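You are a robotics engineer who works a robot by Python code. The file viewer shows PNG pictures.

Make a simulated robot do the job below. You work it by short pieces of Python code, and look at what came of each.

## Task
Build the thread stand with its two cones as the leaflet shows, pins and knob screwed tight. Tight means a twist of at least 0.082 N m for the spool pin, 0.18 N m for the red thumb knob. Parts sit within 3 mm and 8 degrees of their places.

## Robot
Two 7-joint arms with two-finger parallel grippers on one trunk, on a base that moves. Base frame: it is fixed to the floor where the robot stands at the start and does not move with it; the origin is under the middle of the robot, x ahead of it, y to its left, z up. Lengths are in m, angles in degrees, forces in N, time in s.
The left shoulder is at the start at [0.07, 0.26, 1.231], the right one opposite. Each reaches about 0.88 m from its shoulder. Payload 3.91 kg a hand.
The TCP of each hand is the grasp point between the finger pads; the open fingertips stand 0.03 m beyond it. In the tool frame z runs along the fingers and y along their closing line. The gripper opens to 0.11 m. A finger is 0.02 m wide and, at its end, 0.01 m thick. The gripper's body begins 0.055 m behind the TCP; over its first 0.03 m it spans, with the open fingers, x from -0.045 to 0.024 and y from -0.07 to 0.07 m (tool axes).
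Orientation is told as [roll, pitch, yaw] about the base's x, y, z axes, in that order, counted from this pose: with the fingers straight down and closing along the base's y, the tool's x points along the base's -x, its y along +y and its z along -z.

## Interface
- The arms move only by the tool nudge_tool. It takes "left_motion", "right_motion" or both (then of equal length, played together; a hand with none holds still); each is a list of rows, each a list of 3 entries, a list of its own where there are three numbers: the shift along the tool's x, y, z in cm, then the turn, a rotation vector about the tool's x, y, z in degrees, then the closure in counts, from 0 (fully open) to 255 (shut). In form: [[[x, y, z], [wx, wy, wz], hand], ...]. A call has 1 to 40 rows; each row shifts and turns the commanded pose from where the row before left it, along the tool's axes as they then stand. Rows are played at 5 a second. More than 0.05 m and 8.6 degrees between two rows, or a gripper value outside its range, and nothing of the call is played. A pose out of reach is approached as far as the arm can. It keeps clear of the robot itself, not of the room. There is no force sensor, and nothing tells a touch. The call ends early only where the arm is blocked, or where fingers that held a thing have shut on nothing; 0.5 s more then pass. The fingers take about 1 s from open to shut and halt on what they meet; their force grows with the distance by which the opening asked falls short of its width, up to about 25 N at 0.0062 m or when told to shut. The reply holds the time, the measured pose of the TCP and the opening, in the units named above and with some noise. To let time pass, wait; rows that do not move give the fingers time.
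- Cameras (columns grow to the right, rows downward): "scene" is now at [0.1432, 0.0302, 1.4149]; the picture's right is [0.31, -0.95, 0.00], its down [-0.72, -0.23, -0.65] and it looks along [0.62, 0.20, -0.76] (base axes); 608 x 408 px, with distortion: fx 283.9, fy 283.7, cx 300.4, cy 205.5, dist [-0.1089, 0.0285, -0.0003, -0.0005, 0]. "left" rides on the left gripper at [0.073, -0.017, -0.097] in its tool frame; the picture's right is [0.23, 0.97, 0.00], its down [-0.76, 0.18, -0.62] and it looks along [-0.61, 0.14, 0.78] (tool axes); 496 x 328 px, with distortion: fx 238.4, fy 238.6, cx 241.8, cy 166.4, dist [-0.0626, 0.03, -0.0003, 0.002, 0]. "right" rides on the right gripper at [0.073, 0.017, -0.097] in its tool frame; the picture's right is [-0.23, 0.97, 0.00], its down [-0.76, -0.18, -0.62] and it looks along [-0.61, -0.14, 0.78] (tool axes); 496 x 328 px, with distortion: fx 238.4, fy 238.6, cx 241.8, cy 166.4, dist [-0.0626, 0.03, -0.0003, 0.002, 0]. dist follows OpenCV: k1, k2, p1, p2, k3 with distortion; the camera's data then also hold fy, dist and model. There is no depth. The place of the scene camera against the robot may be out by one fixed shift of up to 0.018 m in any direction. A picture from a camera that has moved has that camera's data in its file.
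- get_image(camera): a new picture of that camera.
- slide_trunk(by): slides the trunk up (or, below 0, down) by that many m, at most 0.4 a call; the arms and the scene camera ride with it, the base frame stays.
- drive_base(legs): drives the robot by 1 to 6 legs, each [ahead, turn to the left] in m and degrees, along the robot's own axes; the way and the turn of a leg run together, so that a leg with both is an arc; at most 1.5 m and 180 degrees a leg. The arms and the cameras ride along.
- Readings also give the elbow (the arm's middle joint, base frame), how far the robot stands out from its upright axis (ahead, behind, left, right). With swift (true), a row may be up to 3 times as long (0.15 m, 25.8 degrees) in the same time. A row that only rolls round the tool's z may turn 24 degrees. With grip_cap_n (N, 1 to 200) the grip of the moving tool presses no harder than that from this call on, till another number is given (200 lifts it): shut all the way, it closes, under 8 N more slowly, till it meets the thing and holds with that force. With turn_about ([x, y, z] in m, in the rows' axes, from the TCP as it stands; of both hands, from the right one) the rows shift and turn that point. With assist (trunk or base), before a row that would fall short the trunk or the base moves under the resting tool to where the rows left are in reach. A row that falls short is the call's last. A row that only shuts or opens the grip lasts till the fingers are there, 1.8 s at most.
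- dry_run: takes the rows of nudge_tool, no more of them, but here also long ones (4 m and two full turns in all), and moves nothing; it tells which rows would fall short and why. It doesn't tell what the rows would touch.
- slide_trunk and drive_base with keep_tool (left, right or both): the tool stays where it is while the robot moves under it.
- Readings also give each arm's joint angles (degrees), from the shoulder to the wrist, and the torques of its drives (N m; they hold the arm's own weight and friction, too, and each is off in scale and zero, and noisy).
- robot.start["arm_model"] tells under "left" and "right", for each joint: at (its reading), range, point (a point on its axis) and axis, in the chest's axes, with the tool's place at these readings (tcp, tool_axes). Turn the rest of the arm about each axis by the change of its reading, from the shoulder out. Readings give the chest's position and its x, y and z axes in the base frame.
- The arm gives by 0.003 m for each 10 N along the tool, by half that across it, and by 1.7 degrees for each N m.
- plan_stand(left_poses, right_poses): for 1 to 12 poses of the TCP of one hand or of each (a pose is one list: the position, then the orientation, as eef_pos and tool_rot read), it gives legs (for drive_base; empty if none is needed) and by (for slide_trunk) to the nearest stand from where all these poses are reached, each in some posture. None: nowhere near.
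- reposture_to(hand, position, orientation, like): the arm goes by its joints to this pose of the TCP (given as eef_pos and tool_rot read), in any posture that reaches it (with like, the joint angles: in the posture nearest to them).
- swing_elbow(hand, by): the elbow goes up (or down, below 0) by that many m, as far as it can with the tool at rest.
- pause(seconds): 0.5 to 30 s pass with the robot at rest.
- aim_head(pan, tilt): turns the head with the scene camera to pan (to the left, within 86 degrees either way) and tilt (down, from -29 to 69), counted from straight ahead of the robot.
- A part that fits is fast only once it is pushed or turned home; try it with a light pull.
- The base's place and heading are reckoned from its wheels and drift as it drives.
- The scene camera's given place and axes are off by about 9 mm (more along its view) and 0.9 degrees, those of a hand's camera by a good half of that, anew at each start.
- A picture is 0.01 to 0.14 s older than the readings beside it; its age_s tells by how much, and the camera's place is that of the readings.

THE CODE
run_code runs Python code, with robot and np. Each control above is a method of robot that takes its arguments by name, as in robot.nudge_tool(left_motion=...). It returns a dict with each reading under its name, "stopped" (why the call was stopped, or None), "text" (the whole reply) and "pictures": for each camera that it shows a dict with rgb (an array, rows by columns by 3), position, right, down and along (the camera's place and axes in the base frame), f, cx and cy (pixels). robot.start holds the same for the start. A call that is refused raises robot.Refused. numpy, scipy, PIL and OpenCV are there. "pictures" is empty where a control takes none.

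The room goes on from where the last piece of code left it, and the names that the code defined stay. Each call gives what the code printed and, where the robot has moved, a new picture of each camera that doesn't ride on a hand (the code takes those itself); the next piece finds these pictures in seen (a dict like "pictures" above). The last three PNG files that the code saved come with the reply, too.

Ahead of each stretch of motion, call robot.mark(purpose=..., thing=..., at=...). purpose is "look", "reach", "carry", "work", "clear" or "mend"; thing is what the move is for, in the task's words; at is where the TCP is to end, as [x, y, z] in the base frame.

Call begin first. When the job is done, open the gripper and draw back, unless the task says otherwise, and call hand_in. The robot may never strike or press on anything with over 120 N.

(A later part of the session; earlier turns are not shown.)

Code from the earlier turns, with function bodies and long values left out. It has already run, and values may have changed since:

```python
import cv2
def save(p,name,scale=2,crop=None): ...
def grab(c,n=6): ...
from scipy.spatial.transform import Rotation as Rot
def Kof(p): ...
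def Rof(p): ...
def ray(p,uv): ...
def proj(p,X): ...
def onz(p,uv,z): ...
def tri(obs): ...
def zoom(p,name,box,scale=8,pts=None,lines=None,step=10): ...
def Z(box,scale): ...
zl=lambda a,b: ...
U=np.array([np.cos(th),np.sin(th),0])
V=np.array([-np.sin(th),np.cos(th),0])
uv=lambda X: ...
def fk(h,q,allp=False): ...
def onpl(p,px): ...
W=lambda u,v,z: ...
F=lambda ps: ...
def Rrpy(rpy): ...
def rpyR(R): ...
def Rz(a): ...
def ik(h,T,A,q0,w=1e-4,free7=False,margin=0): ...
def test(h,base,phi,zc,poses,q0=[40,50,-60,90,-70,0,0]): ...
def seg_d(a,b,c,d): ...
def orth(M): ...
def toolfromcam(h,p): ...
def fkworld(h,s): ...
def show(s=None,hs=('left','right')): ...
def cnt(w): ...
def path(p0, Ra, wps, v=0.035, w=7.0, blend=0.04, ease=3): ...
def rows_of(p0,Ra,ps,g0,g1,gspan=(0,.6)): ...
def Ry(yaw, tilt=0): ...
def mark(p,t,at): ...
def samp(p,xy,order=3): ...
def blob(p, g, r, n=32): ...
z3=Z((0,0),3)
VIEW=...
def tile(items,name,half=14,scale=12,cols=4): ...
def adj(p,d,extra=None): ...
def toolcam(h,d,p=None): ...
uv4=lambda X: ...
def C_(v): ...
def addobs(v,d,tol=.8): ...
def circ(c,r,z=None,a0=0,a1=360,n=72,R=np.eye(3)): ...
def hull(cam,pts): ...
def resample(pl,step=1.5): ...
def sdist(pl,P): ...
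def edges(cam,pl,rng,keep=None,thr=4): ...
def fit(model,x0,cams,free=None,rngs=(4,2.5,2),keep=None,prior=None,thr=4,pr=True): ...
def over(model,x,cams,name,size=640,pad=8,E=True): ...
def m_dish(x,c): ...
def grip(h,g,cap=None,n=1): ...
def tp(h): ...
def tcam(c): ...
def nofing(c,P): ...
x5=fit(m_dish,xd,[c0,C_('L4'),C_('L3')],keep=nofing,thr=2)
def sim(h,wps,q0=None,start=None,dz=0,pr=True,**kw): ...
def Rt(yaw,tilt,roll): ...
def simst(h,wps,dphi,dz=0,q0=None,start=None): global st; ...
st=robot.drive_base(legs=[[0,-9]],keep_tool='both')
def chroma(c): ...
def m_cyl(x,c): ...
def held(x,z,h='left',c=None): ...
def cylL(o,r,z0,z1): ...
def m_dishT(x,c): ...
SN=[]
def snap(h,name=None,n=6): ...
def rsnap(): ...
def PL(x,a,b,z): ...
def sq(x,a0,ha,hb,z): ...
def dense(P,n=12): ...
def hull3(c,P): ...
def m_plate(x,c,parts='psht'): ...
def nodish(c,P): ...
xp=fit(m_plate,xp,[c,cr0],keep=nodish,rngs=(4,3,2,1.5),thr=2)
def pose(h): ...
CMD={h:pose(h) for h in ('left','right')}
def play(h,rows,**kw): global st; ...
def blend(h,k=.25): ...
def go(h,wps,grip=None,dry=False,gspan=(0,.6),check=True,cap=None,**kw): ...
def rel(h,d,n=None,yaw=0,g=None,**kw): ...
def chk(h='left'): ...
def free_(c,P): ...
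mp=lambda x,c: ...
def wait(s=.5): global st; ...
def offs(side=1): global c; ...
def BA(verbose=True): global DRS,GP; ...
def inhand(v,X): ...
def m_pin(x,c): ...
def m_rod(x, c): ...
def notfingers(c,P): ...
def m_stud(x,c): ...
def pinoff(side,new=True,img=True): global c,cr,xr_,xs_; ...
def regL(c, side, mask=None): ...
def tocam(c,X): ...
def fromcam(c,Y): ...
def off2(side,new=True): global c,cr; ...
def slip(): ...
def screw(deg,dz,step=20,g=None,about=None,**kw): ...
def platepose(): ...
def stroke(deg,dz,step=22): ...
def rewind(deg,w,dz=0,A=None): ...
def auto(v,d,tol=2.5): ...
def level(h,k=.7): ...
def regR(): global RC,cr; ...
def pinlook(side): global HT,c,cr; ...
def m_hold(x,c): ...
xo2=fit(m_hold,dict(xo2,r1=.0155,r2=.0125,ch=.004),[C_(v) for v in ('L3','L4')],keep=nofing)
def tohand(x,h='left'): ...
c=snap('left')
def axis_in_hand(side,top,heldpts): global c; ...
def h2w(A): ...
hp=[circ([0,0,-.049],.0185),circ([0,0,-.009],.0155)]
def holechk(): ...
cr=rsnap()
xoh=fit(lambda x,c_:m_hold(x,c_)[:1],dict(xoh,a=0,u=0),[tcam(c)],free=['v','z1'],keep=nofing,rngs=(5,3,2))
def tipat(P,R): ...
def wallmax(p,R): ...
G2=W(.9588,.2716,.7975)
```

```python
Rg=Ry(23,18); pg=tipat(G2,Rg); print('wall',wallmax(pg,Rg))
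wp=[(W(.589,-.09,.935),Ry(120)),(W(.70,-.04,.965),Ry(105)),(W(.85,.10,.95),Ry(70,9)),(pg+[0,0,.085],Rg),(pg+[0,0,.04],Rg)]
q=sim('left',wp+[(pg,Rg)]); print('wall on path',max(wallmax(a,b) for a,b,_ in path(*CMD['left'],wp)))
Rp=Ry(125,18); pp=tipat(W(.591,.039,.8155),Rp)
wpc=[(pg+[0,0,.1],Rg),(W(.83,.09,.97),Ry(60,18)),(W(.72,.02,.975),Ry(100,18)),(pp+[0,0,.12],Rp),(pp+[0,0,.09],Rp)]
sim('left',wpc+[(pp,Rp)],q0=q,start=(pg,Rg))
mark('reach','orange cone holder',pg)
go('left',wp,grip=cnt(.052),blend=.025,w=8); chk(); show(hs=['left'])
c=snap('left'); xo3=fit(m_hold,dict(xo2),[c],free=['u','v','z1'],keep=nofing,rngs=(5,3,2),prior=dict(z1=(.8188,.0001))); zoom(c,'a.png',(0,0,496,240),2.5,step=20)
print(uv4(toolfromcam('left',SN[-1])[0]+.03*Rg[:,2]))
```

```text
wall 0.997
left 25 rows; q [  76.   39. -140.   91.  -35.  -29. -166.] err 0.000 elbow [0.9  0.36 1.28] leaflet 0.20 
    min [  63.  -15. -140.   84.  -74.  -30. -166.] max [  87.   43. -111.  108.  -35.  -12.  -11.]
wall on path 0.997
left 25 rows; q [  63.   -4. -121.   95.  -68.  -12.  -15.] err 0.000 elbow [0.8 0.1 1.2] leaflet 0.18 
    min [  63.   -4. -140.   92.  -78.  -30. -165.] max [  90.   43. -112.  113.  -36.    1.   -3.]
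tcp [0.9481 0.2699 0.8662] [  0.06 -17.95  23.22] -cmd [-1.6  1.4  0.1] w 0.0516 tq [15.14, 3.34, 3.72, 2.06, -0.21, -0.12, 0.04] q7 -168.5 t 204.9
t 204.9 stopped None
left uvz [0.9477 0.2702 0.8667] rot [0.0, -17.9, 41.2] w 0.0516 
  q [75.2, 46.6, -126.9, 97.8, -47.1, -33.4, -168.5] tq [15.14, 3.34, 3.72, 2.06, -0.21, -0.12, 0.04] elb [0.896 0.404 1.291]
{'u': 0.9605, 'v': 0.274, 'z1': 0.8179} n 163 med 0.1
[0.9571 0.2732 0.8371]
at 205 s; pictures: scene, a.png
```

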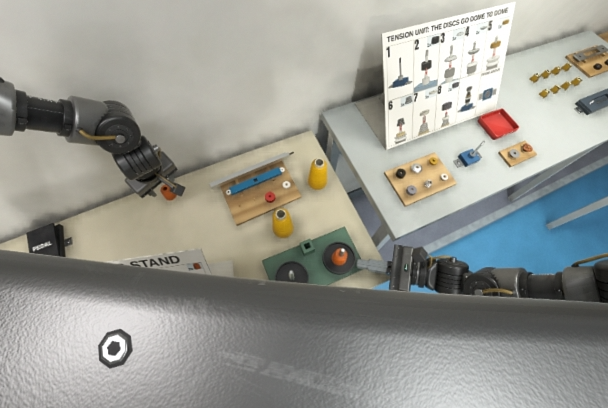

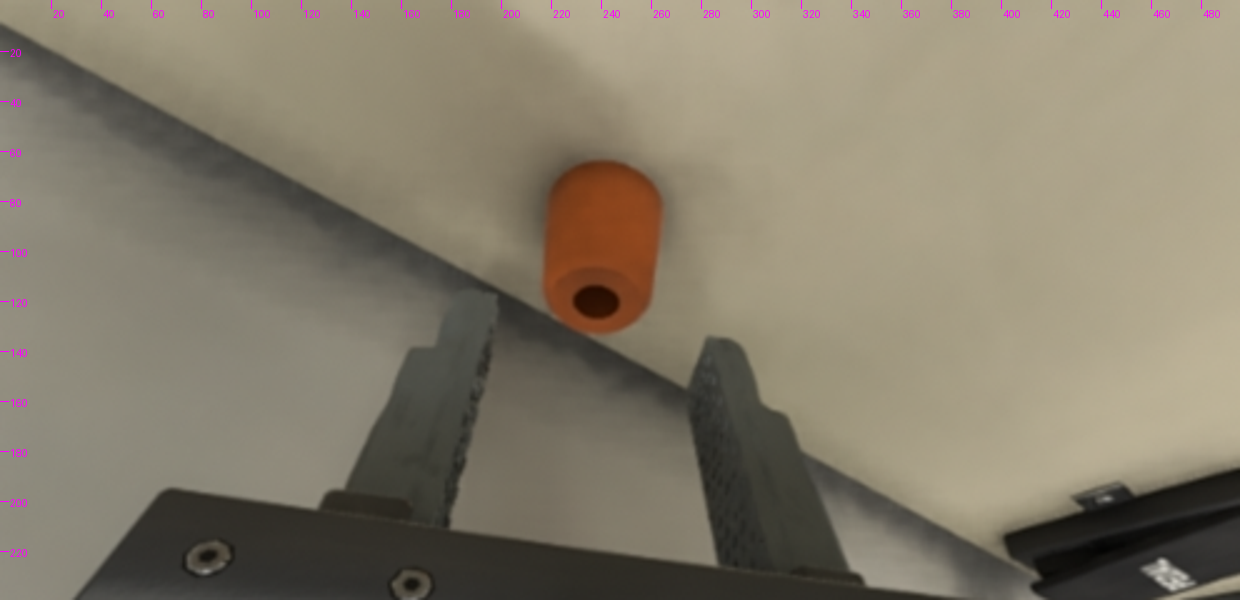

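```python
rel('left',(.0026,.0016,-.040),n=5); grip('left',255); chk()
assert .028<st['left_gripper_width']<.038
def heldfit(x0):
    global c
    c=snap('left'); p,R=toolfromcam('left',SN[-1]); t=uv4(p+.03*R[:,2]); ay=R[:,1]
    def m(x,c_):
        Rr=Rot.from_rotvec(ay*x['a']*10).as_matrix(); o=W(x['u'],x['v'],x['z1']); z=Rr[:,2]
        return [hull(c_,[circ(o-z*x['H'],x['r0'],R=Rr),circ(o-z*x['ch'],x['r1'],R=Rr),circ(o,x['r2'],R=Rr)]),proj(c_,circ(o,x['rh'],R=Rr))]
    x=fit(m,dict(x0,u=t[0],v=t[1],z1=t[2]+.021,a=0),[c],free=['u','v','z1','a'],keep=nofing,rngs=(5,3,2))
    z=Rot.from_rotvec(ay*x['a']*10).as_matrix()[:,2]; B=W(x['u'],x['v'],x['z1'])-z*x['H']
    print('bottom - tip mm',(uv4(B)-t)*1000,'in tool',(R.T@(B-p)*1000).round(1),'tilt deg',round(x['a']*573,1)); return tocam(c,B),tocam(c,B+z*.04)
Yb0,Yt0=heldfit(xo2)
mark('carry','orange cone holder',pp)
p,R=CMD['left']; wpc[0]=(p+W(-.01,0,.1),R)
go('left',wpc,blend=.025,w=8); chk(); Yb,Yt=heldfit(xo2); zoom(c,'a.png',(60,0,420,220),3,step=20)
```

```text
tcp [0.9519 0.2692 0.8258] [ -0.07 -17.9   23.22] -cmd [-0.4 -0.8 -0.3] w 0.0329 tq [16.54, 4.08, 3.75, 1.28, -0.38, -0.15, 0.09] q7 -172.3 t 207.1
{'u': 0.9615, 'v': 0.2736, 'z1': 0.8187, 'a': 0.0006} n 130 med 0.1
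bottom - tip mm [  0.9   0.6 -18.9] in tool [ 4.8  0.2 48.4] tilt deg 0.3
tcp [0.5973 0.0318 0.9338] [  0.11 -17.87 124.98] -cmd [ 0.7  0.3 -0.1] w 0.0328 tq [15.33, -0.41, 4.83, 2.77, -0.21, 0.43, 0.22] q7 -0.6 t 212.0
{'u': 0.5914, 'v': 0.0398, 'z1': 0.9268, 'a': 0.0015} n 129 med 0.1
bottom - tip mm [ -0.8   0.7 -19.3] in tool [ 5.   0.2 48.7] tilt deg 0.9
at 212 s; pictures: scene, a.png
```

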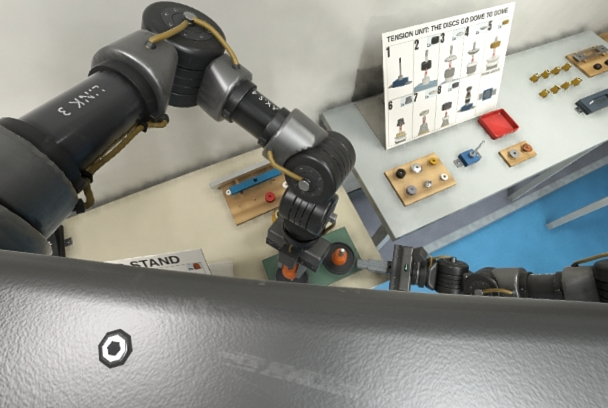

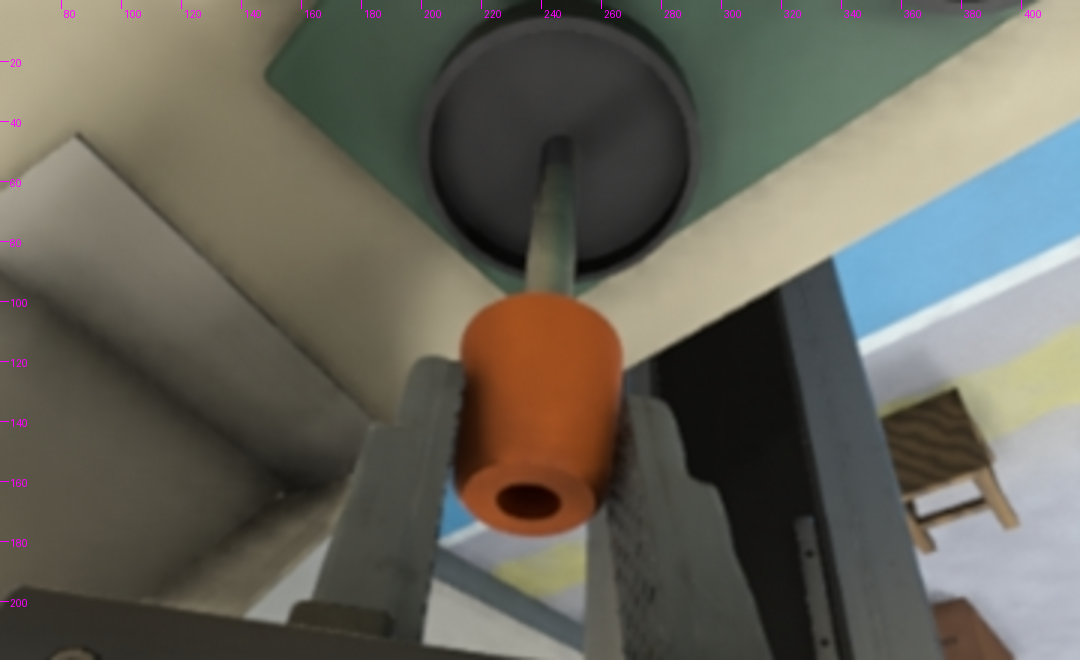

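```python
def offw(side,top,rb,rt,new=True):
    # target (pin top) minus the held part's bottom centre, table axes
    global c
    if new: c=snap('left')
    s=uv4(PL(xp,xp['tu'],side*xp['tv'],0)); B,T=fromcam(c,Yb),fromcam(c,Yt); pl=hull(c,[circ(B,rb),circ(T,rt)]).astype(np.float32)
    kp=lambda c_,P:nofing(c_,P)&np.array([cv2.pointPolygonTest(pl,(float(a),float(b)),True)<-2 for a,b in P])
    a=fit(m_dish,dict(x5,u=s[0],v=s[1],z0=.793,z1=.805),[c],free=['u','v','z0','z1'],keep=kp,thr=2,rngs=(4,2,1.5),pr=False)
    y=fit(mp,xp,[c],free=['u','v','z','yaw'],keep=lambda c_,P:kp(c_,P)&nodish(c_,P),thr=2,rngs=(4,2,1.5),pr=False)
    A=[uv4(X-B) for X in (W(a['u'],a['v'],a['z1']+.0028+top),PL(y,y['tu'],side*y['tv'],y['z']+.0158+top))]
    print('target - part mm',(np.array(A)*1000).round(1).tolist()); return np.mean(A,0)
e=offw(1,.066,.0185,.0155,False)
rel('left',(e[0]*.6,e[1]*.6,e[2]+.003),n=3); chk(); e=offw(1,.066,.0185,.0155)
if np.hypot(*e[:2])<.0013:
    rel('left',(e[0]*.5,e[1]*.5,-.016),n=4); chk(); e=offw(1,.066,.0185,.0155); heldfit(xo2)
zoom(c,'a.png',(120,0,360,220),3,step=20)
```

```text
target - part mm [[-1.0, 0.7, -11.2], [-0.4, 0.3, -11.5]]
tcp [0.5954 0.033  0.9251] [  0.05 -17.93 124.93] -cmd [-0.7  1.2 -0.6] w 0.0328 tq [14.92, -0.63, 4.91, 3.56, -0.16, 0.4, 0.06] q7 -1.4 t 213.0
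target - part mm [[4.5, -3.8, 2.9], [0.9, -0.4, -3.2]]
at 213 s; pictures: scene, a.png
```

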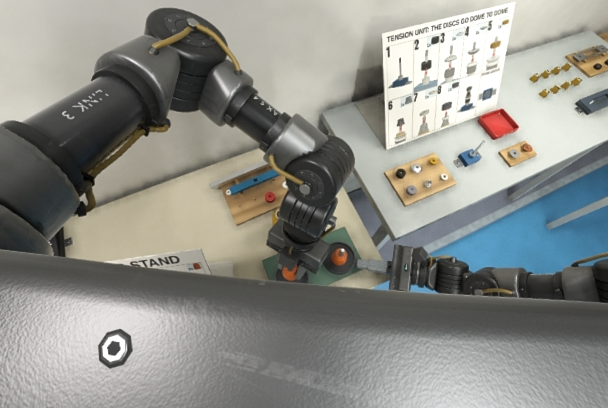

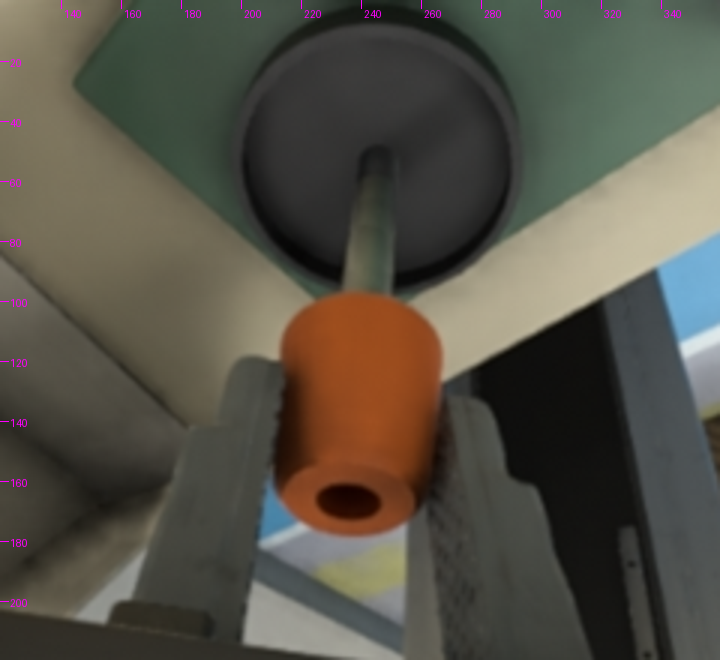

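```python
def offw(side,top,rb,rt,new=True):
    global c
    if new: c=snap('left')
    B,T=fromcam(c,Yb),fromcam(c,Yt); pl=hull(c,[circ(B,rb),circ(T,rt)]).astype(np.float32)
    kp=lambda c_,P:nofing(c_,P)&np.array([cv2.pointPolygonTest(pl,(float(a),float(b)),True)<-2 for a,b in P])
    y=fit(mp,xp,[c],free=['u','v','z','yaw'],keep=lambda c_,P:kp(c_,P)&nodish(c_,P),thr=2,rngs=(4,2,1.5),pr=False)
    s=uv4(PL(y,y['tu'],side*y['tv'],y['z']))
    a=fit(m_dish,dict(x5,u=s[0],v=s[1],z0=s[2]+.001,z1=s[2]+.013),[c],free=['u','v','z0','z1'],keep=kp,thr=2,rngs=(1.8,1.5),pr=False)
    A=[uv4(X-B) for X in (W(a['u'],a['v'],a['z1']+.0028+top),PL(y,y['tu'],side*y['tv'],y['z']+.0158+top),PL(xp,xp['tu'],side*xp['tv'],xp['z']+.0158+top))]
    print('target - part mm (dish, plate, reading)',(np.array(A)*1000).round(1).tolist()); return np.median(A,0)
e=offw(1,.066,.0185,.0155,False)
assert np.hypot(*e[:2])<.0015
rel('left',(e[0]*.5,e[1]*.5,-.016),n=5); chk(); e=offw(1,.066,.0185,.0155); _=heldfit(xo2)
zoom(c,'a.png',(120,0,360,220),3,step=20)
```

```text
target - part mm (dish, plate, reading) [[0.4, -0.1, -2.7], [0.9, -0.4, -3.2], [0.7, -2.1, -3.9]]
tcp [0.5943 0.0312 0.9099] [ -0.1  -17.98 124.97] -cmd [-2.2 -0.4  0.3] w 0.0328 tq [14.66, -2.38, 5.12, 3.14, 0.5, 0.13, 0.0] q7 -3.4 t 214.4
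target - part mm (dish, plate, reading) [[0.5, 0.9, 12.3], [1.1, 0.4, 11.9], [2.6, -0.6, 11.9]]
{'u': 0.5885, 'v': 0.0395, 'z1': 0.9025, 'a': 0.0009} n 129 med 0.1
bottom - tip mm [ -0.5   0.4 -19.1] in tool [ 5.3  0.2 48.3] tilt deg 0.5
at 214 s; pictures: scene, a.png
```

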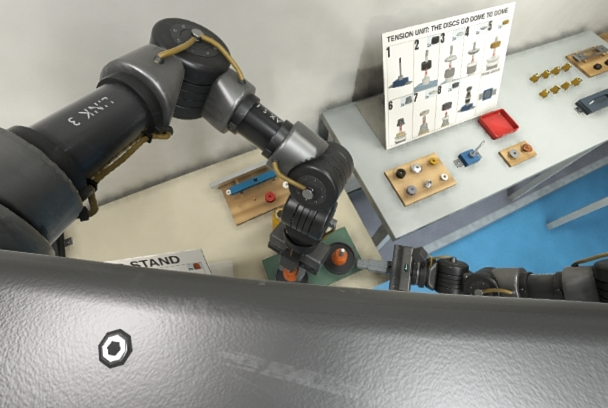

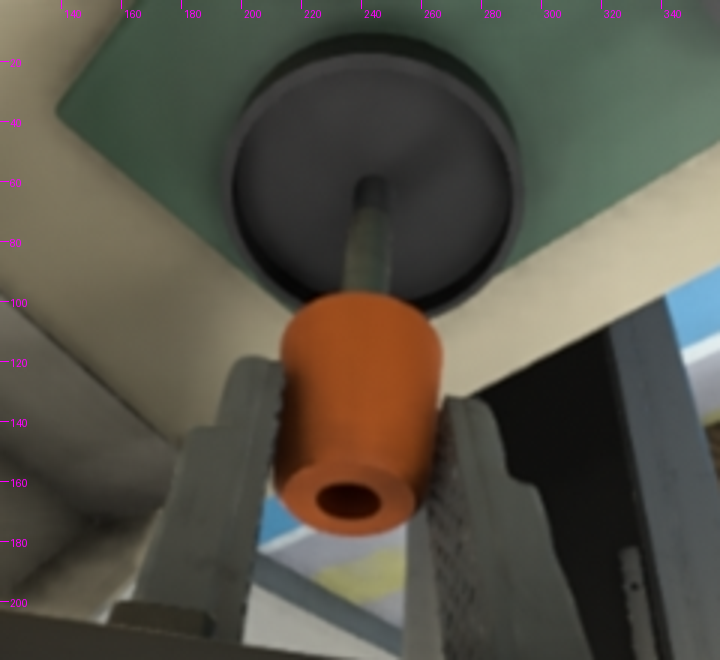

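```python
rel('left',(.0005,.0002,-.0685),n=12); chk(); e=offw(1,.066,.0185,.0155)
cr=rsnap(); zoom(c,'a.png',(120,0,360,240),3,step=20)
zoom(cr,'b.png',(100,0,320,130),5,step=20,lines=[circ(W(.5887,-.0903,.7965),.0185),circ(W(.5911,.039,.7965),.0185)])
def m_cone(x,c):
    R=Rot.from_rotvec(V*x.get('a',0)*10).as_matrix(); o=W(x['u'],x['v'],x['z1']); z=R[:,2]
    return [hull(c,[circ(o-z*x['hb'],x['rb'],R=R),circ(o-z*(x['hb']+.005),x['rb']-.004,R=R),circ(o-z*x['ht'],x['rt'],R=R),circ(o,x['ro'],R=R)]),proj(c,circ(o,x['ri'],R=R))]
xc=fit(m_cone,dict(u=.7243,v=.0077,z1=.8905,hb=.097,rb=.028,ht=.015,rt=.021,ro=.0125,ri=.0105),[C_(v) for v in ('L9','L5','L8','R2','R5')],keep=nofing,rngs=(6,4,2)); over(m_cone,xc,[C_(v) for v in ('L9','L5','L8')],'c.png',size=450)
```

```text
tcp [0.5963 0.0301 0.8435] [  0.09 -18.01 124.92] -cmd [-0.7 -1.7  2.4] w 0.0321 tq [13.21, -1.94, 3.12, 1.11, 0.47, -0.9, -0.07] q7 -13.3 t 217.0
target - part mm (dish, plate, reading) [[-0.4, 1.9, 78.8], [-0.1, 1.3, 78.1], [0.9, 0.8, 78.8]]
Traceback (most recent call last):
  File "code91", line 8, in <module>
    xc=fit(m_cone,dict(u=.7243,v=.0077,z1=.8905,hb=.097,rb=.028,ht=.015,rt=.021,ro=.0125,ri=.0105),[C_(v) for v in ('L9','L5','L8','R2','R5')],keep=nofing,rngs=(6,4,2)); over(m_cone,xc,[C_(v) for v in ('L9','L5','L8')],'c.png',size=450)
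  File "code17", line 29, in fit
    E=[[edges(c,pl,rng,keep,thr) for pl in model(x,c)] for c in cams]
        ~~~~~^^^^^^^^^^^^^^^^^^^
  File "code17", line 20, in edges
    if keep is not None: ok&=keep(cam,P)
                             ~~~~^^^^^^^
  File "code18", line 16, in nofing
    w=c['st'][c['h']+'_gripper_width']/2; q=toolcam(c['h'],CAL[c['h']],c); ok=np.ones(len(P),bool)
      ~^^^^^^
KeyError: 'st'
at 217 s; pictures: scene, a.png, b.png
```

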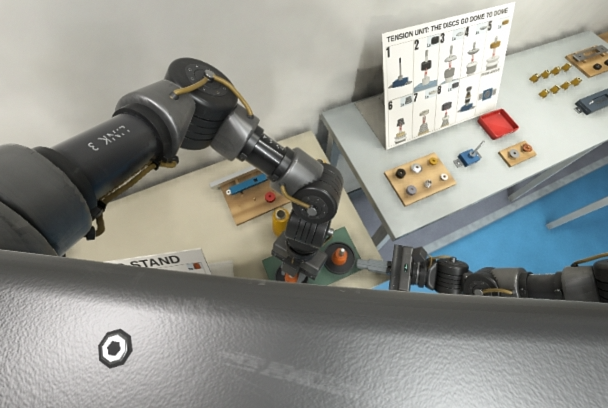

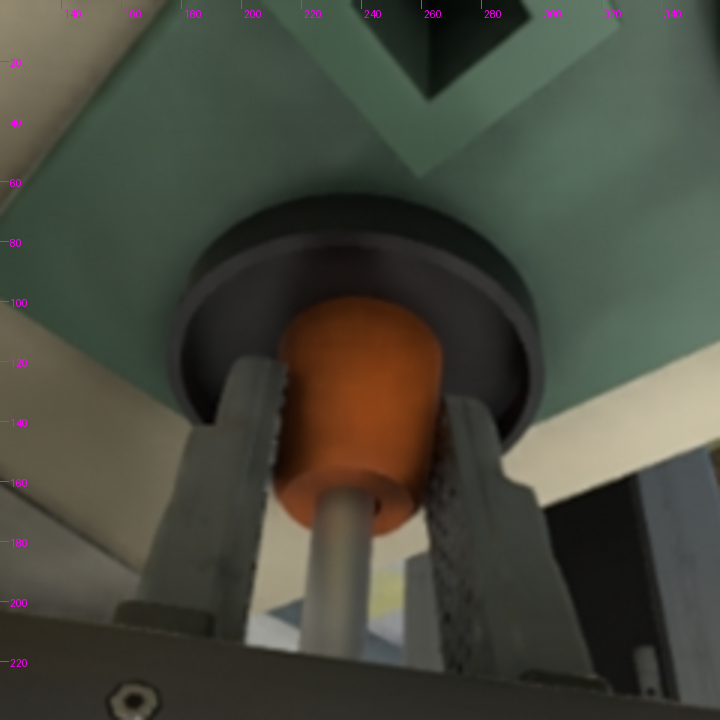

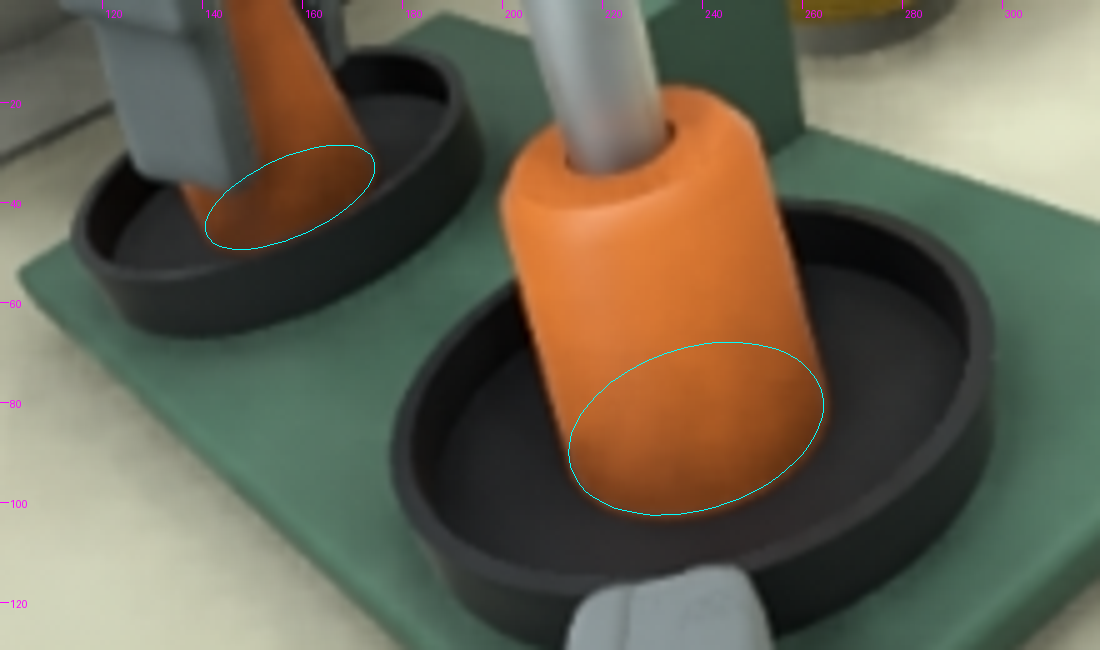

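```python
for v in VIEW:
    h,p,_=VIEW[v]; p.setdefault('h',h); p.setdefault('st',{'left_gripper_width':.11,'right_gripper_width':.11})
mark('clear','orange cone holder',W(.6,.03,.93))
grip('left',cnt(.046))
mark('reach','thread cone',W(.7243,.0077,.88))
p,R=CMD['left']
go('left',[(p+[0,0,.10],R),(W(.7243,.0077,.96),Ry(125)),(W(.7243,.0077,.93),Ry(125))],grip=cnt(.068),gspan=(.3,.9),blend=.02); chk()
c=snap('left','L15')
cs=[C_(v) for v in ('L15','L9','L5','L8','R2','R5')]
xc=fit(m_cone,dict(u=.7243,v=.0077,z1=.8905,hb=.097,rb=.028,ht=.015,rt=.021,ro=.0125,ri=.0105),cs,keep=nofing,rngs=(6,4,2)); over(m_cone,xc,cs[:3],'c.png',size=450)
p,R=toolfromcam('left',SN[-1]); x1=fit(m_cone,xc,[c],free=['u','v','z1'],keep=nofing); print(np.array([x1['u'],x1['v'],x1['z1']])-uv4(p))
```

```text
tcp [0.7254 0.0055 0.9284] [  0.03  -0.05 125.18] -cmd [ 0.8 -1.7 -1.2] w 0.0678 tq [18.27, 0.23, 5.21, 2.51, -0.21, 0.1, 0.04] q7 -16.6 t 220.5
{'u': 0.7243, 'v': 0.0084, 'z1': 0.8909, 'hb': 0.101, 'rb': 0.0279, 'ht': 0.0143, 'rt': 0.0206, 'ro': 0.0097, 'ri': 0.0099} n 845 med 0.39
{'u': 0.724, 'v': 0.0091, 'z1': 0.8922} n 227 med 0.22
[-0.0007  0.0031 -0.0363]
at 220 s; pictures: scene, c.png
```

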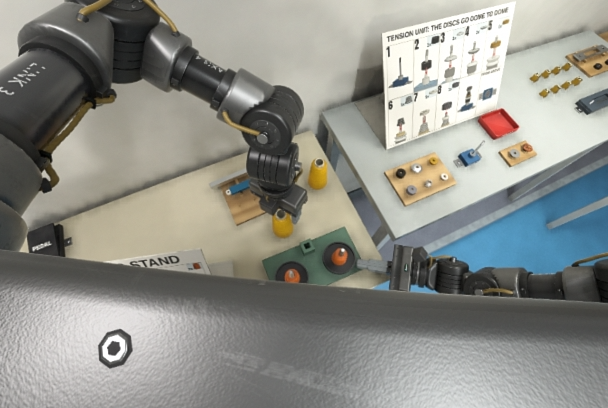

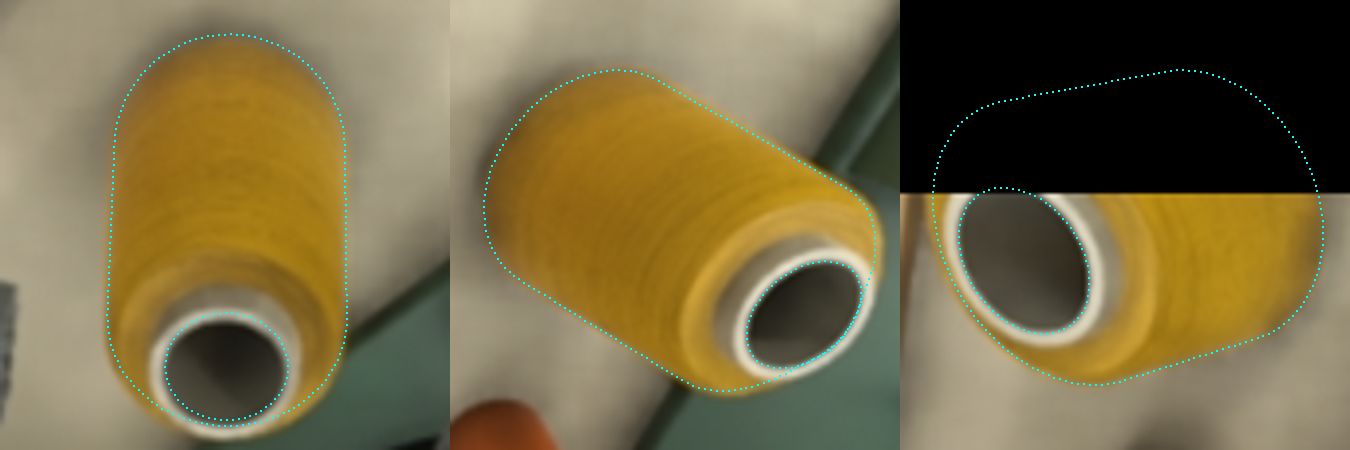

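```python
xc['ro']=.012
def conefit():
    global c
    c=snap('left'); p,R=toolfromcam('left',SN[-1]); t=uv4(p); ay=R[:,1]
    def m(x,c_):
        Rr=Rot.from_rotvec(ay*x['a']*10).as_matrix(); o=W(x['u'],x['v'],x['z1']); z=Rr[:,2]
        return [hull(c_,[circ(o-z*x['hb'],x['rb'],R=Rr),circ(o-z*x['ht'],x['rt'],R=Rr),circ(o,x['ro'],R=Rr)]),proj(c_,circ(o,x['ri'],R=Rr))]
    x=fit(m,dict(xc,u=t[0],v=t[1],z1=t[2]+.012,a=0),[c],free=['u','v','z1','a'],keep=nofing,rngs=(4,3,2))
    z=Rot.from_rotvec(ay*x['a']*10).as_matrix()[:,2]; T=W(x['u'],x['v'],x['z1']); B=T-z*.112
    print('bottom in tool',(R.T@(B-p)*1000).round(1),'top',(R.T@(T-p)*1000).round(1),'tilt deg',round(x['a']*573,1)); over(m,x,[c],'c.png',size=500); return tocam(c,B),tocam(c,T)
rel('left',(0,.0015,-.05),n=6); grip('left',255,cap=20); chk()
assert .038<st['left_gripper_width']<.052
Yb,Yt=conefit()
mark('carry','thread cone',W(.591,.039,.897))
p,R=CMD['left']
wp=[(p+[0,0,.115],R),(W(.591,.039,.993),Ry(110))]
sim('left',wp); go('left',wp,blend=.02); chk(); Yb,Yt=conefit(); e=offw(1,.066,.028,.021,False); zoom(c,'a.png',(60,0,420,220),3,step=20)
```

```text
tcp [0.7226 0.0078 0.8789] [  0.03   0.17 125.14] -cmd [-2.  -0.8 -0.7] w 0.046 tq [17.05, -0.42, 5.69, 2.74, -0.13, 0.01, 0.09] q7 -22.7 t 223.4
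{'u': 0.723, 'v': 0.0069, 'z1': 0.8912, 'a': -0.0002} n 246 med 0.19
bottom in tool [-0.4  0.2 98.9] top [  0.1   0.3 -13.1] tilt deg -0.1
left 11 rows; q [  84.  -10. -119.  133.  -73.  -23.   10.] err 0.000 elbow [0.81 0.05 1.33] leaflet 0.16 
    min [  75.  -10. -122.  103.  -73.  -23.  -22.] max [  87.    8. -117.  133.  -59.  -16.   10.]
tcp [0.5889 0.0394 0.9916] [  0.11  -0.11 110.46] -cmd [-1.5  0.3 -1. ] w 0.046 tq [14.25, -0.42, 4.37, 3.14, -0.26, 0.08, 0.02] q7 10.7 t 226.0
{'u': 0.5894, 'v': 0.0388, 'z1': 1.0054, 'a': -0.0006} n 247 med 0.19
bottom in tool [-0.1  0.1 98.7] top [  0.3   0.3 -13.3] tilt deg -0.3
target - part mm (dish, plate, reading) [[2.4, 0.9, -17.5], [2.9, 0.7, -17.1], [1.9, -0.4, -19.7]]
at 226 s; pictures: scene, c.png, a.png
```

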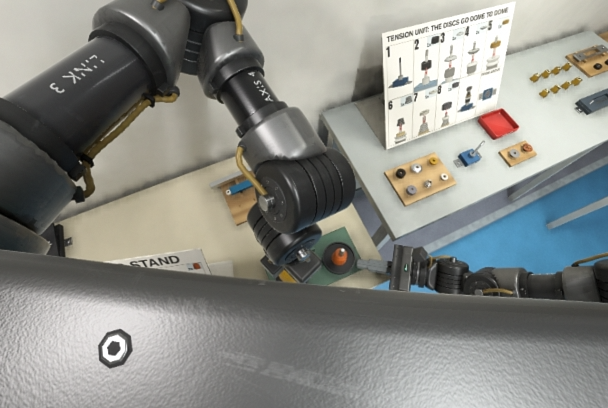

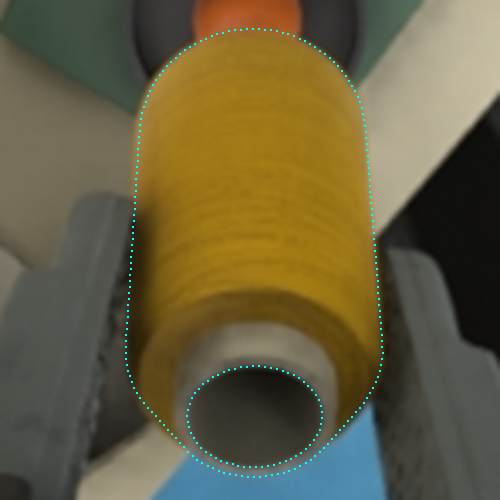

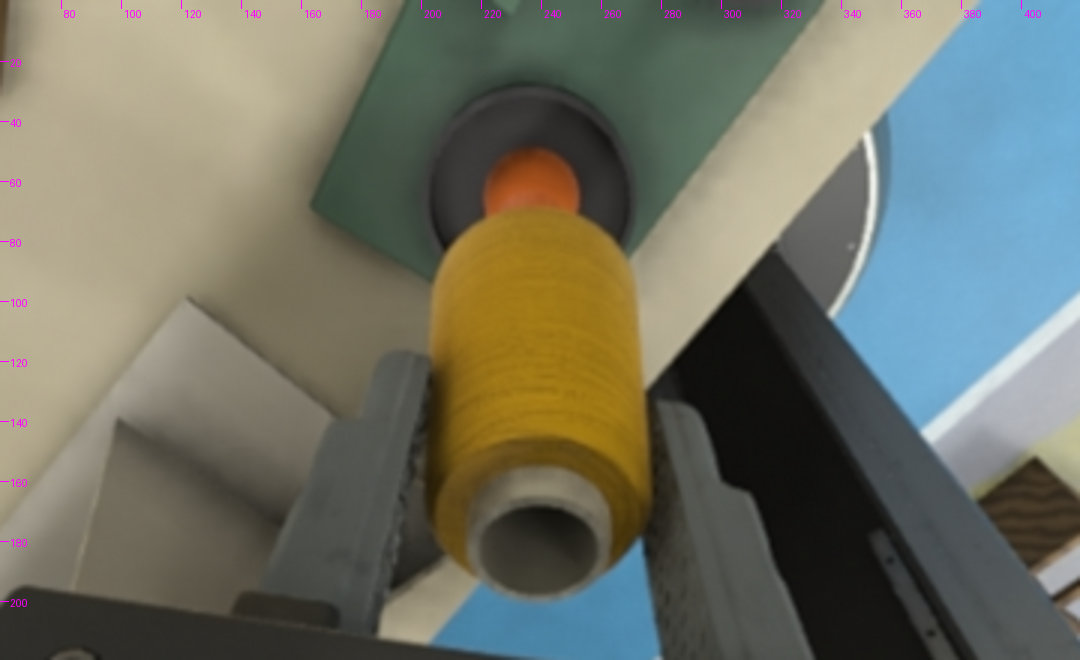

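```python
rel('left',(.001,.0006,-.072),n=8); chk(); e=offw(1,.066,.028,.021)
if np.hypot(*e[:2])<.0025 and e[2]>.05:
    rel('left',(e[0]*.4,e[1]*.4,-(.0773-e[2])),n=6); chk(); e=offw(1,.066,.028,.021)
_=conefit(); cr=rsnap(); zoom(cr,'b.png',(100,0,320,130),5,step=20,lines=[circ(W(.5911,.039,.7965),.022)])
```

```text
tcp [0.5912 0.038  0.921 ] [  0.09  -0.16 110.53] -cmd [-0.3 -1.7  0.4] w 0.046 tq [13.93, -0.66, 4.21, 3.57, -0.23, 0.01, 0.14] q7 -1.5 t 228.2
target - part mm (dish, plate, reading) [[0.2, 1.3, 51.6], [0.7, 0.7, 52.0], [1.2, 0.5, 52.5]]
tcp [0.5919 0.0391 0.8969] [  0.11  -0.12 110.55] -cmd [ 0.2 -0.9  1.5] w 0.046 tq [13.71, -1.3, 4.39, 4.0, -0.19, 0.07, -0.01] q7 -6.7 t 229.6
target - part mm (dish, plate, reading) [[-1.8, 1.6, 76.2], [-1.1, 1.0, 76.2], [-0.4, 0.3, 76.2]]
{'u': 0.5917, 'v': 0.0379, 'z1': 0.9096, 'a': -0.0005} n 248 med 0.21
bottom in tool [ 0.1  0.1 98.5] top [  0.5   0.3 -13.5] tilt deg -0.3
at 230 s; pictures: scene, c.png, b.png
```

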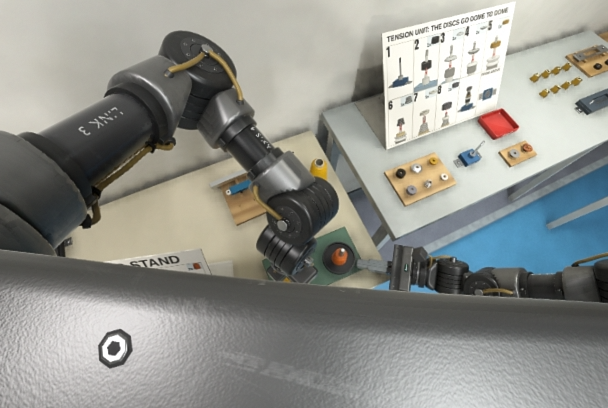

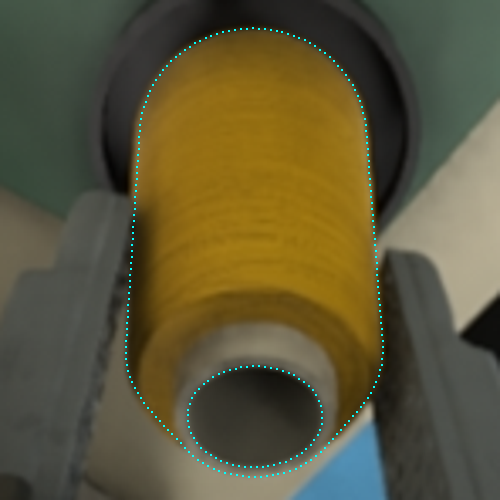

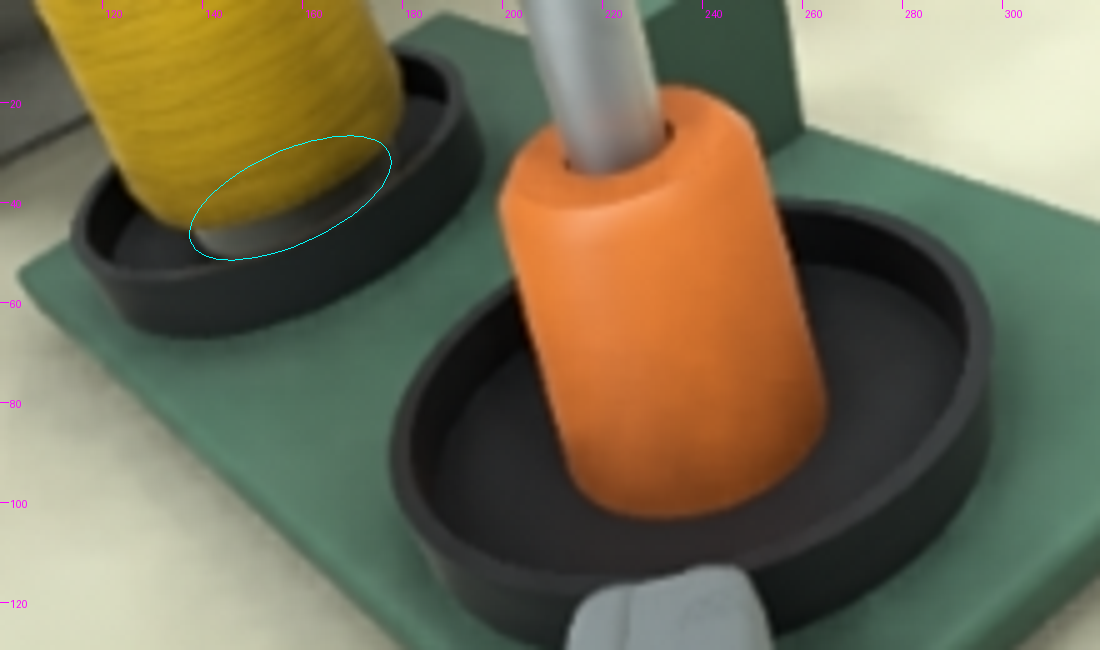

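```python
mark('work','thread cone',W(.591,.039,.895))
rel('left',(-.0006,.0005,-.004),n=3); chk(); e=offw(1,.066,.028,.021)
mark('clear','thread cone',W(.591,.039,.96))
grip('left',cnt(.066))
mark('reach','thread cone',W(.818,-.139,.88))
p,R=CMD['left']
go('left',[(p+[0,0,.08],R),(W(.818,-.1392,.965),Ry(150)),(W(.818,-.1392,.93),Ry(152))],blend=.02); chk()
c=snap('left','L16'); p,R=toolfromcam('left',SN[-1]); x1=fit(m_cone,dict(xc,u=.818,v=-.1392),[c],free=['u','v','z1'],keep=nofing,rngs=(5,3,2)); e=np.array([x1['u'],x1['v'],x1['z1']])-uv4(p); print(e)
zoom(c,'a.png',(0,0,496,240),3,step=20); cr=rsnap(); zoom(cr,'b.png',(100,0,220,80),6,step=20,lines=[circ(W(.5911,.039,.7965),.022)])
```

```text
tcp [0.5921 0.0394 0.8967] [  0.19  -0.02 110.44] -cmd [ 0.9 -1.1  5.3] w 0.046 tq [10.3, -1.75, 3.15, 2.04, 0.35, 0.0, 0.07] q7 -7.1 t 230.3
target - part mm (dish, plate, reading) [[-1.7, 1.6, 76.3], [-1.1, 1.0, 76.3], [-0.5, 0.2, 76.4]]
tcp [ 0.8185 -0.1389  0.9294] [ -0.16  -0.12 151.94] -cmd [ 0.4  0.2 -0.5] w 0.0661 tq [21.27, -0.39, 3.84, -0.14, -0.15, -0.01, 0.01] q7 -16.1 t 234.5
{'u': 0.8182, 'v': -0.138, 'z1': 0.8927} n 226 med 0.21
[-0.0004  0.0005 -0.0365]
at 235 s; pictures: scene, a.png, b.png
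```

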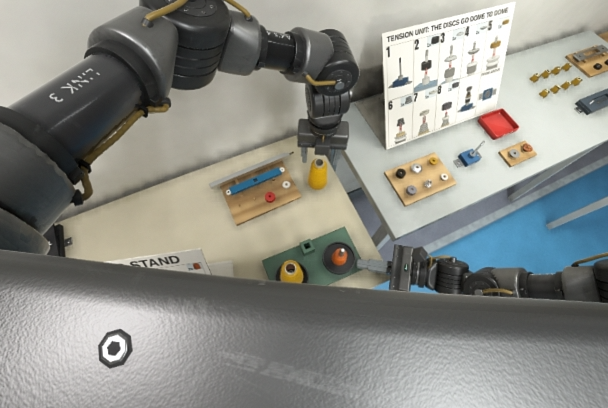

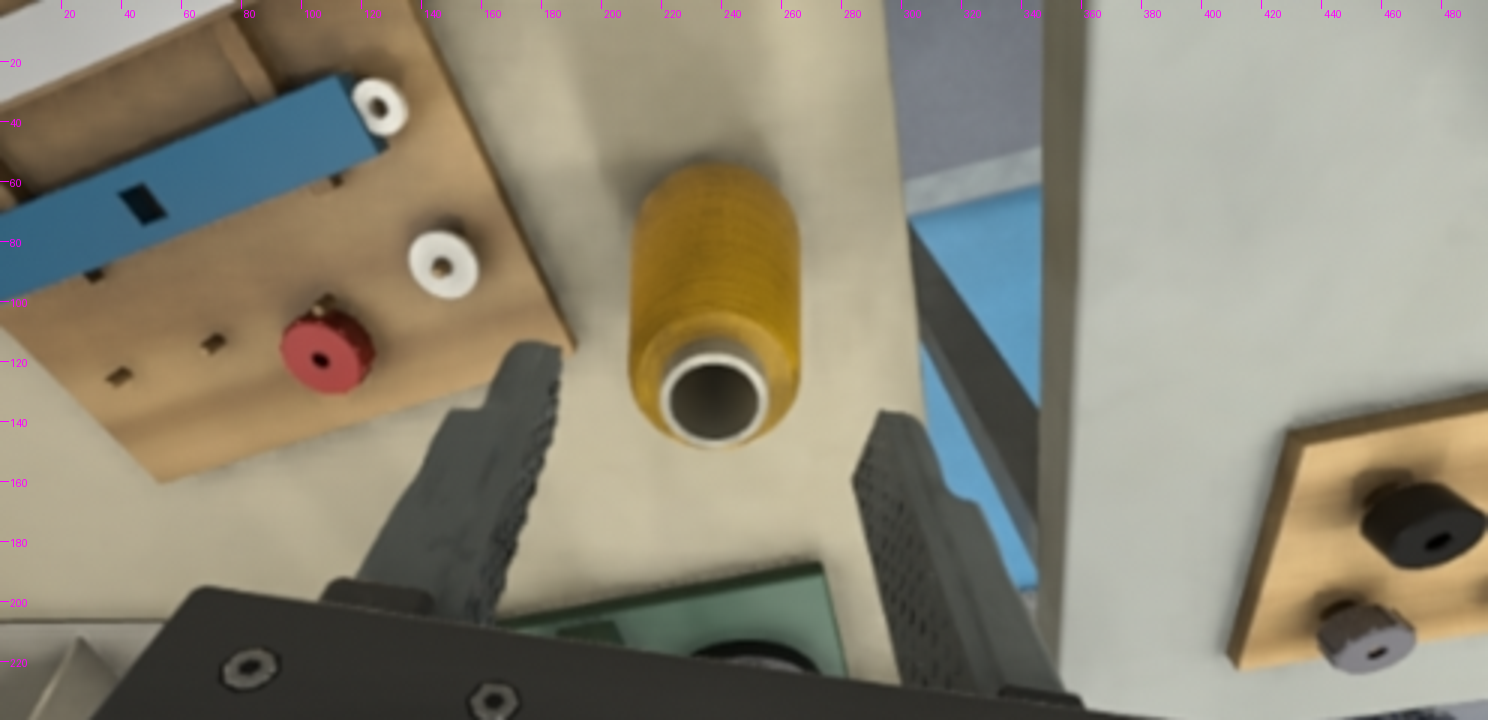

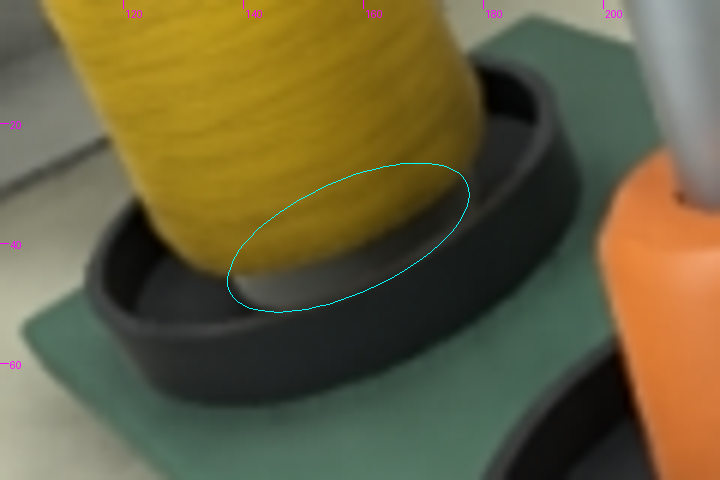

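```python
rel('left',(-.0002,.0002,-.0505),n=6); grip('left',255); chk()
assert .038<st['left_gripper_width']<.052
mark('carry','thread cone',W(.589,-.09,.897))
p,R=CMD['left']
wp=[(p+[0,0,.06],R),(W(.74,-.12,.995),Ry(140)),(W(.5887,-.0903,.992),Ry(120))]
go('left',wp,blend=.02); chk(); Yb,Yt=conefit(); e=offw(-1,.066,.028,.021,False)
assert np.hypot(*e[:2])<.005
rel('left',(e[0]*.5,e[1]*.5,e[2]-.052),n=8); chk(); e=offw(-1,.066,.028,.021)
if np.hypot(*e[:2])<.0025 and e[2]>.049:
    rel('left',(e[0]*.4,e[1]*.4,-(.0735-e[2])),n=5); chk(); e=offw(-1,.066,.028,.021)
cr=rsnap(); zoom(cr,'b.png',(100,0,320,130),5,step=20,lines=[circ(W(.5887,-.0903,.8738-e[2]),.022)])
```

```text
tcp [ 0.8181 -0.1399  0.878 ] [ -0.15  -0.11 152.  ] -cmd [ 0.2 -0.9 -1.4] w 0.0461 tq [21.89, -2.03, 4.17, -0.48, -0.3, 0.22, 0.08] q7 -20.7 t 237.1
tcp [ 0.5884 -0.0923  0.9915] [  0.06   0.06 119.94] -cmd [-0.2 -1.5 -0.3] w 0.046 tq [15.76, 0.18, 6.99, 2.14, -0.13, 0.17, 0.13] q7 1.4 t 239.9
{'u': 0.5887, 'v': -0.0914, 'z1': 1.0058, 'a': -0.0002} n 247 med 0.2
bottom in tool [-1.1  0.1 97.6] top [ -0.8   0.3 -14.4] tilt deg -0.1
target - part mm (dish, plate, reading) [[0.4, 0.7, -18.7], [0.9, -0.2, -18.1], [0.4, 1.0, -20.1]]
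tcp [ 0.5908 -0.0932  0.9215] [  0.05   0.06 120.01] -cmd [ 2.  -2.7  0.3] w 0.046 tq [15.6, -2.49, 5.26, 3.4, -0.3, 0.03, 0.07] q7 -6.5 t 241.9
target - part mm (dish, plate, reading) [[-0.6, 1.8, 50.7], [-0.0, 0.8, 51.2], [-1.4, 2.2, 49.4]]
tcp [ 0.5884 -0.0914  0.8988] [  0.05   0.06 119.95] -cmd [-0.2 -1.7  0.4] w 0.046 tq [16.26, -2.37, 5.94, 3.23, -0.23, -0.01, 0.17] q7 -10.5 t 243.2
target - part mm (dish, plate, reading) [[0.9, 1.2, 73.6], [1.5, 0.2, 74.1], [-0.2, 0.9, 72.7]]
at 243 s; pictures: scene, c.png, b.png
```

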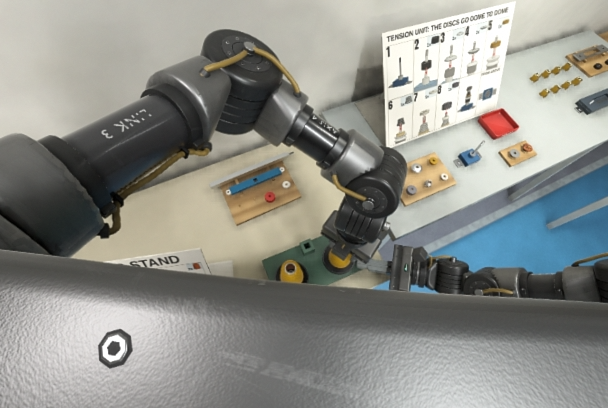

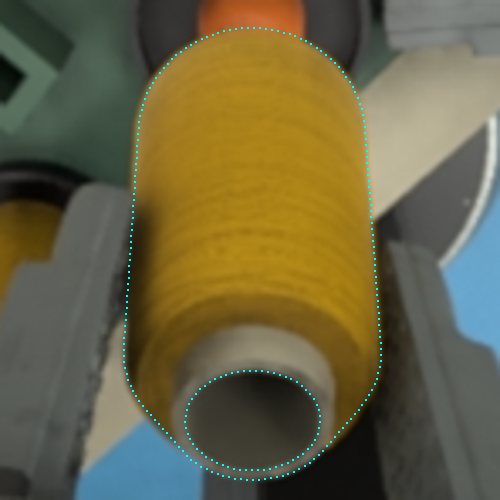

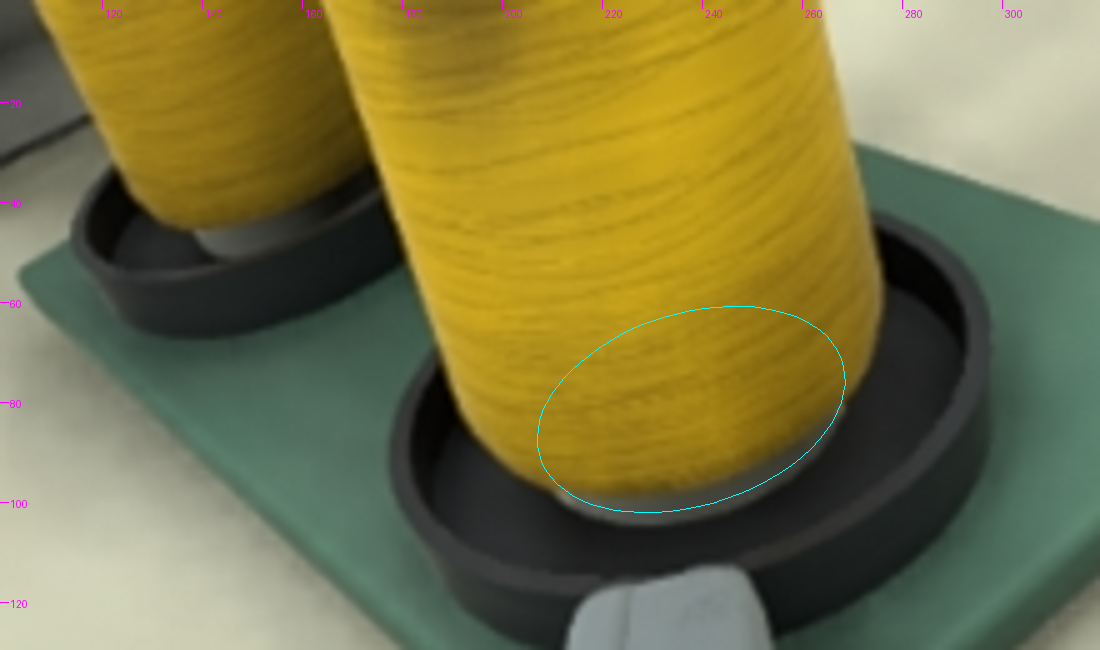

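```python
mark('work','thread cone',W(.589,-.09,.895))
p,R=CMD['left']
play('left',rows_of(p,R,[(p+W(.0006,.0007,z),R,1) for z in (-.0008,-.002,-.004,-.0062)],255,255)); chk(); e=offw(-1,.066,.028,.021)
mark('clear','thread cone',W(.589,-.09,.96))
grip('left',cnt(.066))
p,R=CMD['left']; go('left',[(p+[0,0,.06],R),(W(.615,-.075,.975),Ry(110))],blend=.015); chk()
c=snap('left','L17'); zoom(c,'a.png',(0,0,496,240),3,step=20)
y=fit(mp,xp,[c],free=['u','v','z','yaw'],keep=nodish,thr=2,rngs=(4,2,1.5))
for s_ in (-1,1):
    t=uv4(PL(y,y['tu'],s_*y['tv'],y['z']+.117)); x1=fit(m_cone,dict(xc,u=t[0],v=t[1],z1=t[2]),[c],free=['u','v','z1'],keep=nofing); print(t)
cr=rsnap(); zoom(cr,'b.png',(100,0,320,130),4,step=20,lines=[circ(W(.5887,-.0903,.7968),.022)])
```

```text
tcp [ 0.5893 -0.0903  0.8959] [  0.13   0.14 119.94] -cmd [ 0.1 -1.3  3.7] w 0.046 tq [11.74, -2.3, 4.21, 3.07, -0.3, 0.46, 0.07] q7 -10.9 t 244.2
target - part mm (dish, plate, reading) [[0.1, -0.1, 76.3], [0.6, -1.1, 76.6], [-0.8, -0.7, 76.1]]
tcp [ 0.6137 -0.0762  0.9766] [ -0.16  -0.01 110.25] -cmd [-1.  -0.9  1.2] w 0.0661 tq [16.34, -1.26, 5.92, 1.12, -0.34, 0.22, 0.04] q7 -12.3 t 247.2
{'u': 0.6021, 'v': -0.0269, 'z': 0.7952, 'yaw': -0.0016} n 380 med 0.12
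{'u': 0.589, 'v': -0.09, 'z1': 0.9123} n 201 med 0.31
[ 0.5893 -0.0913  0.9122]
{'u': 0.5936, 'v': 0.036, 'z1': 0.9132} n 126 med 0.2
[0.5914 0.0379 0.9122]
at 247 s; pictures: scene, a.png, b.png
```

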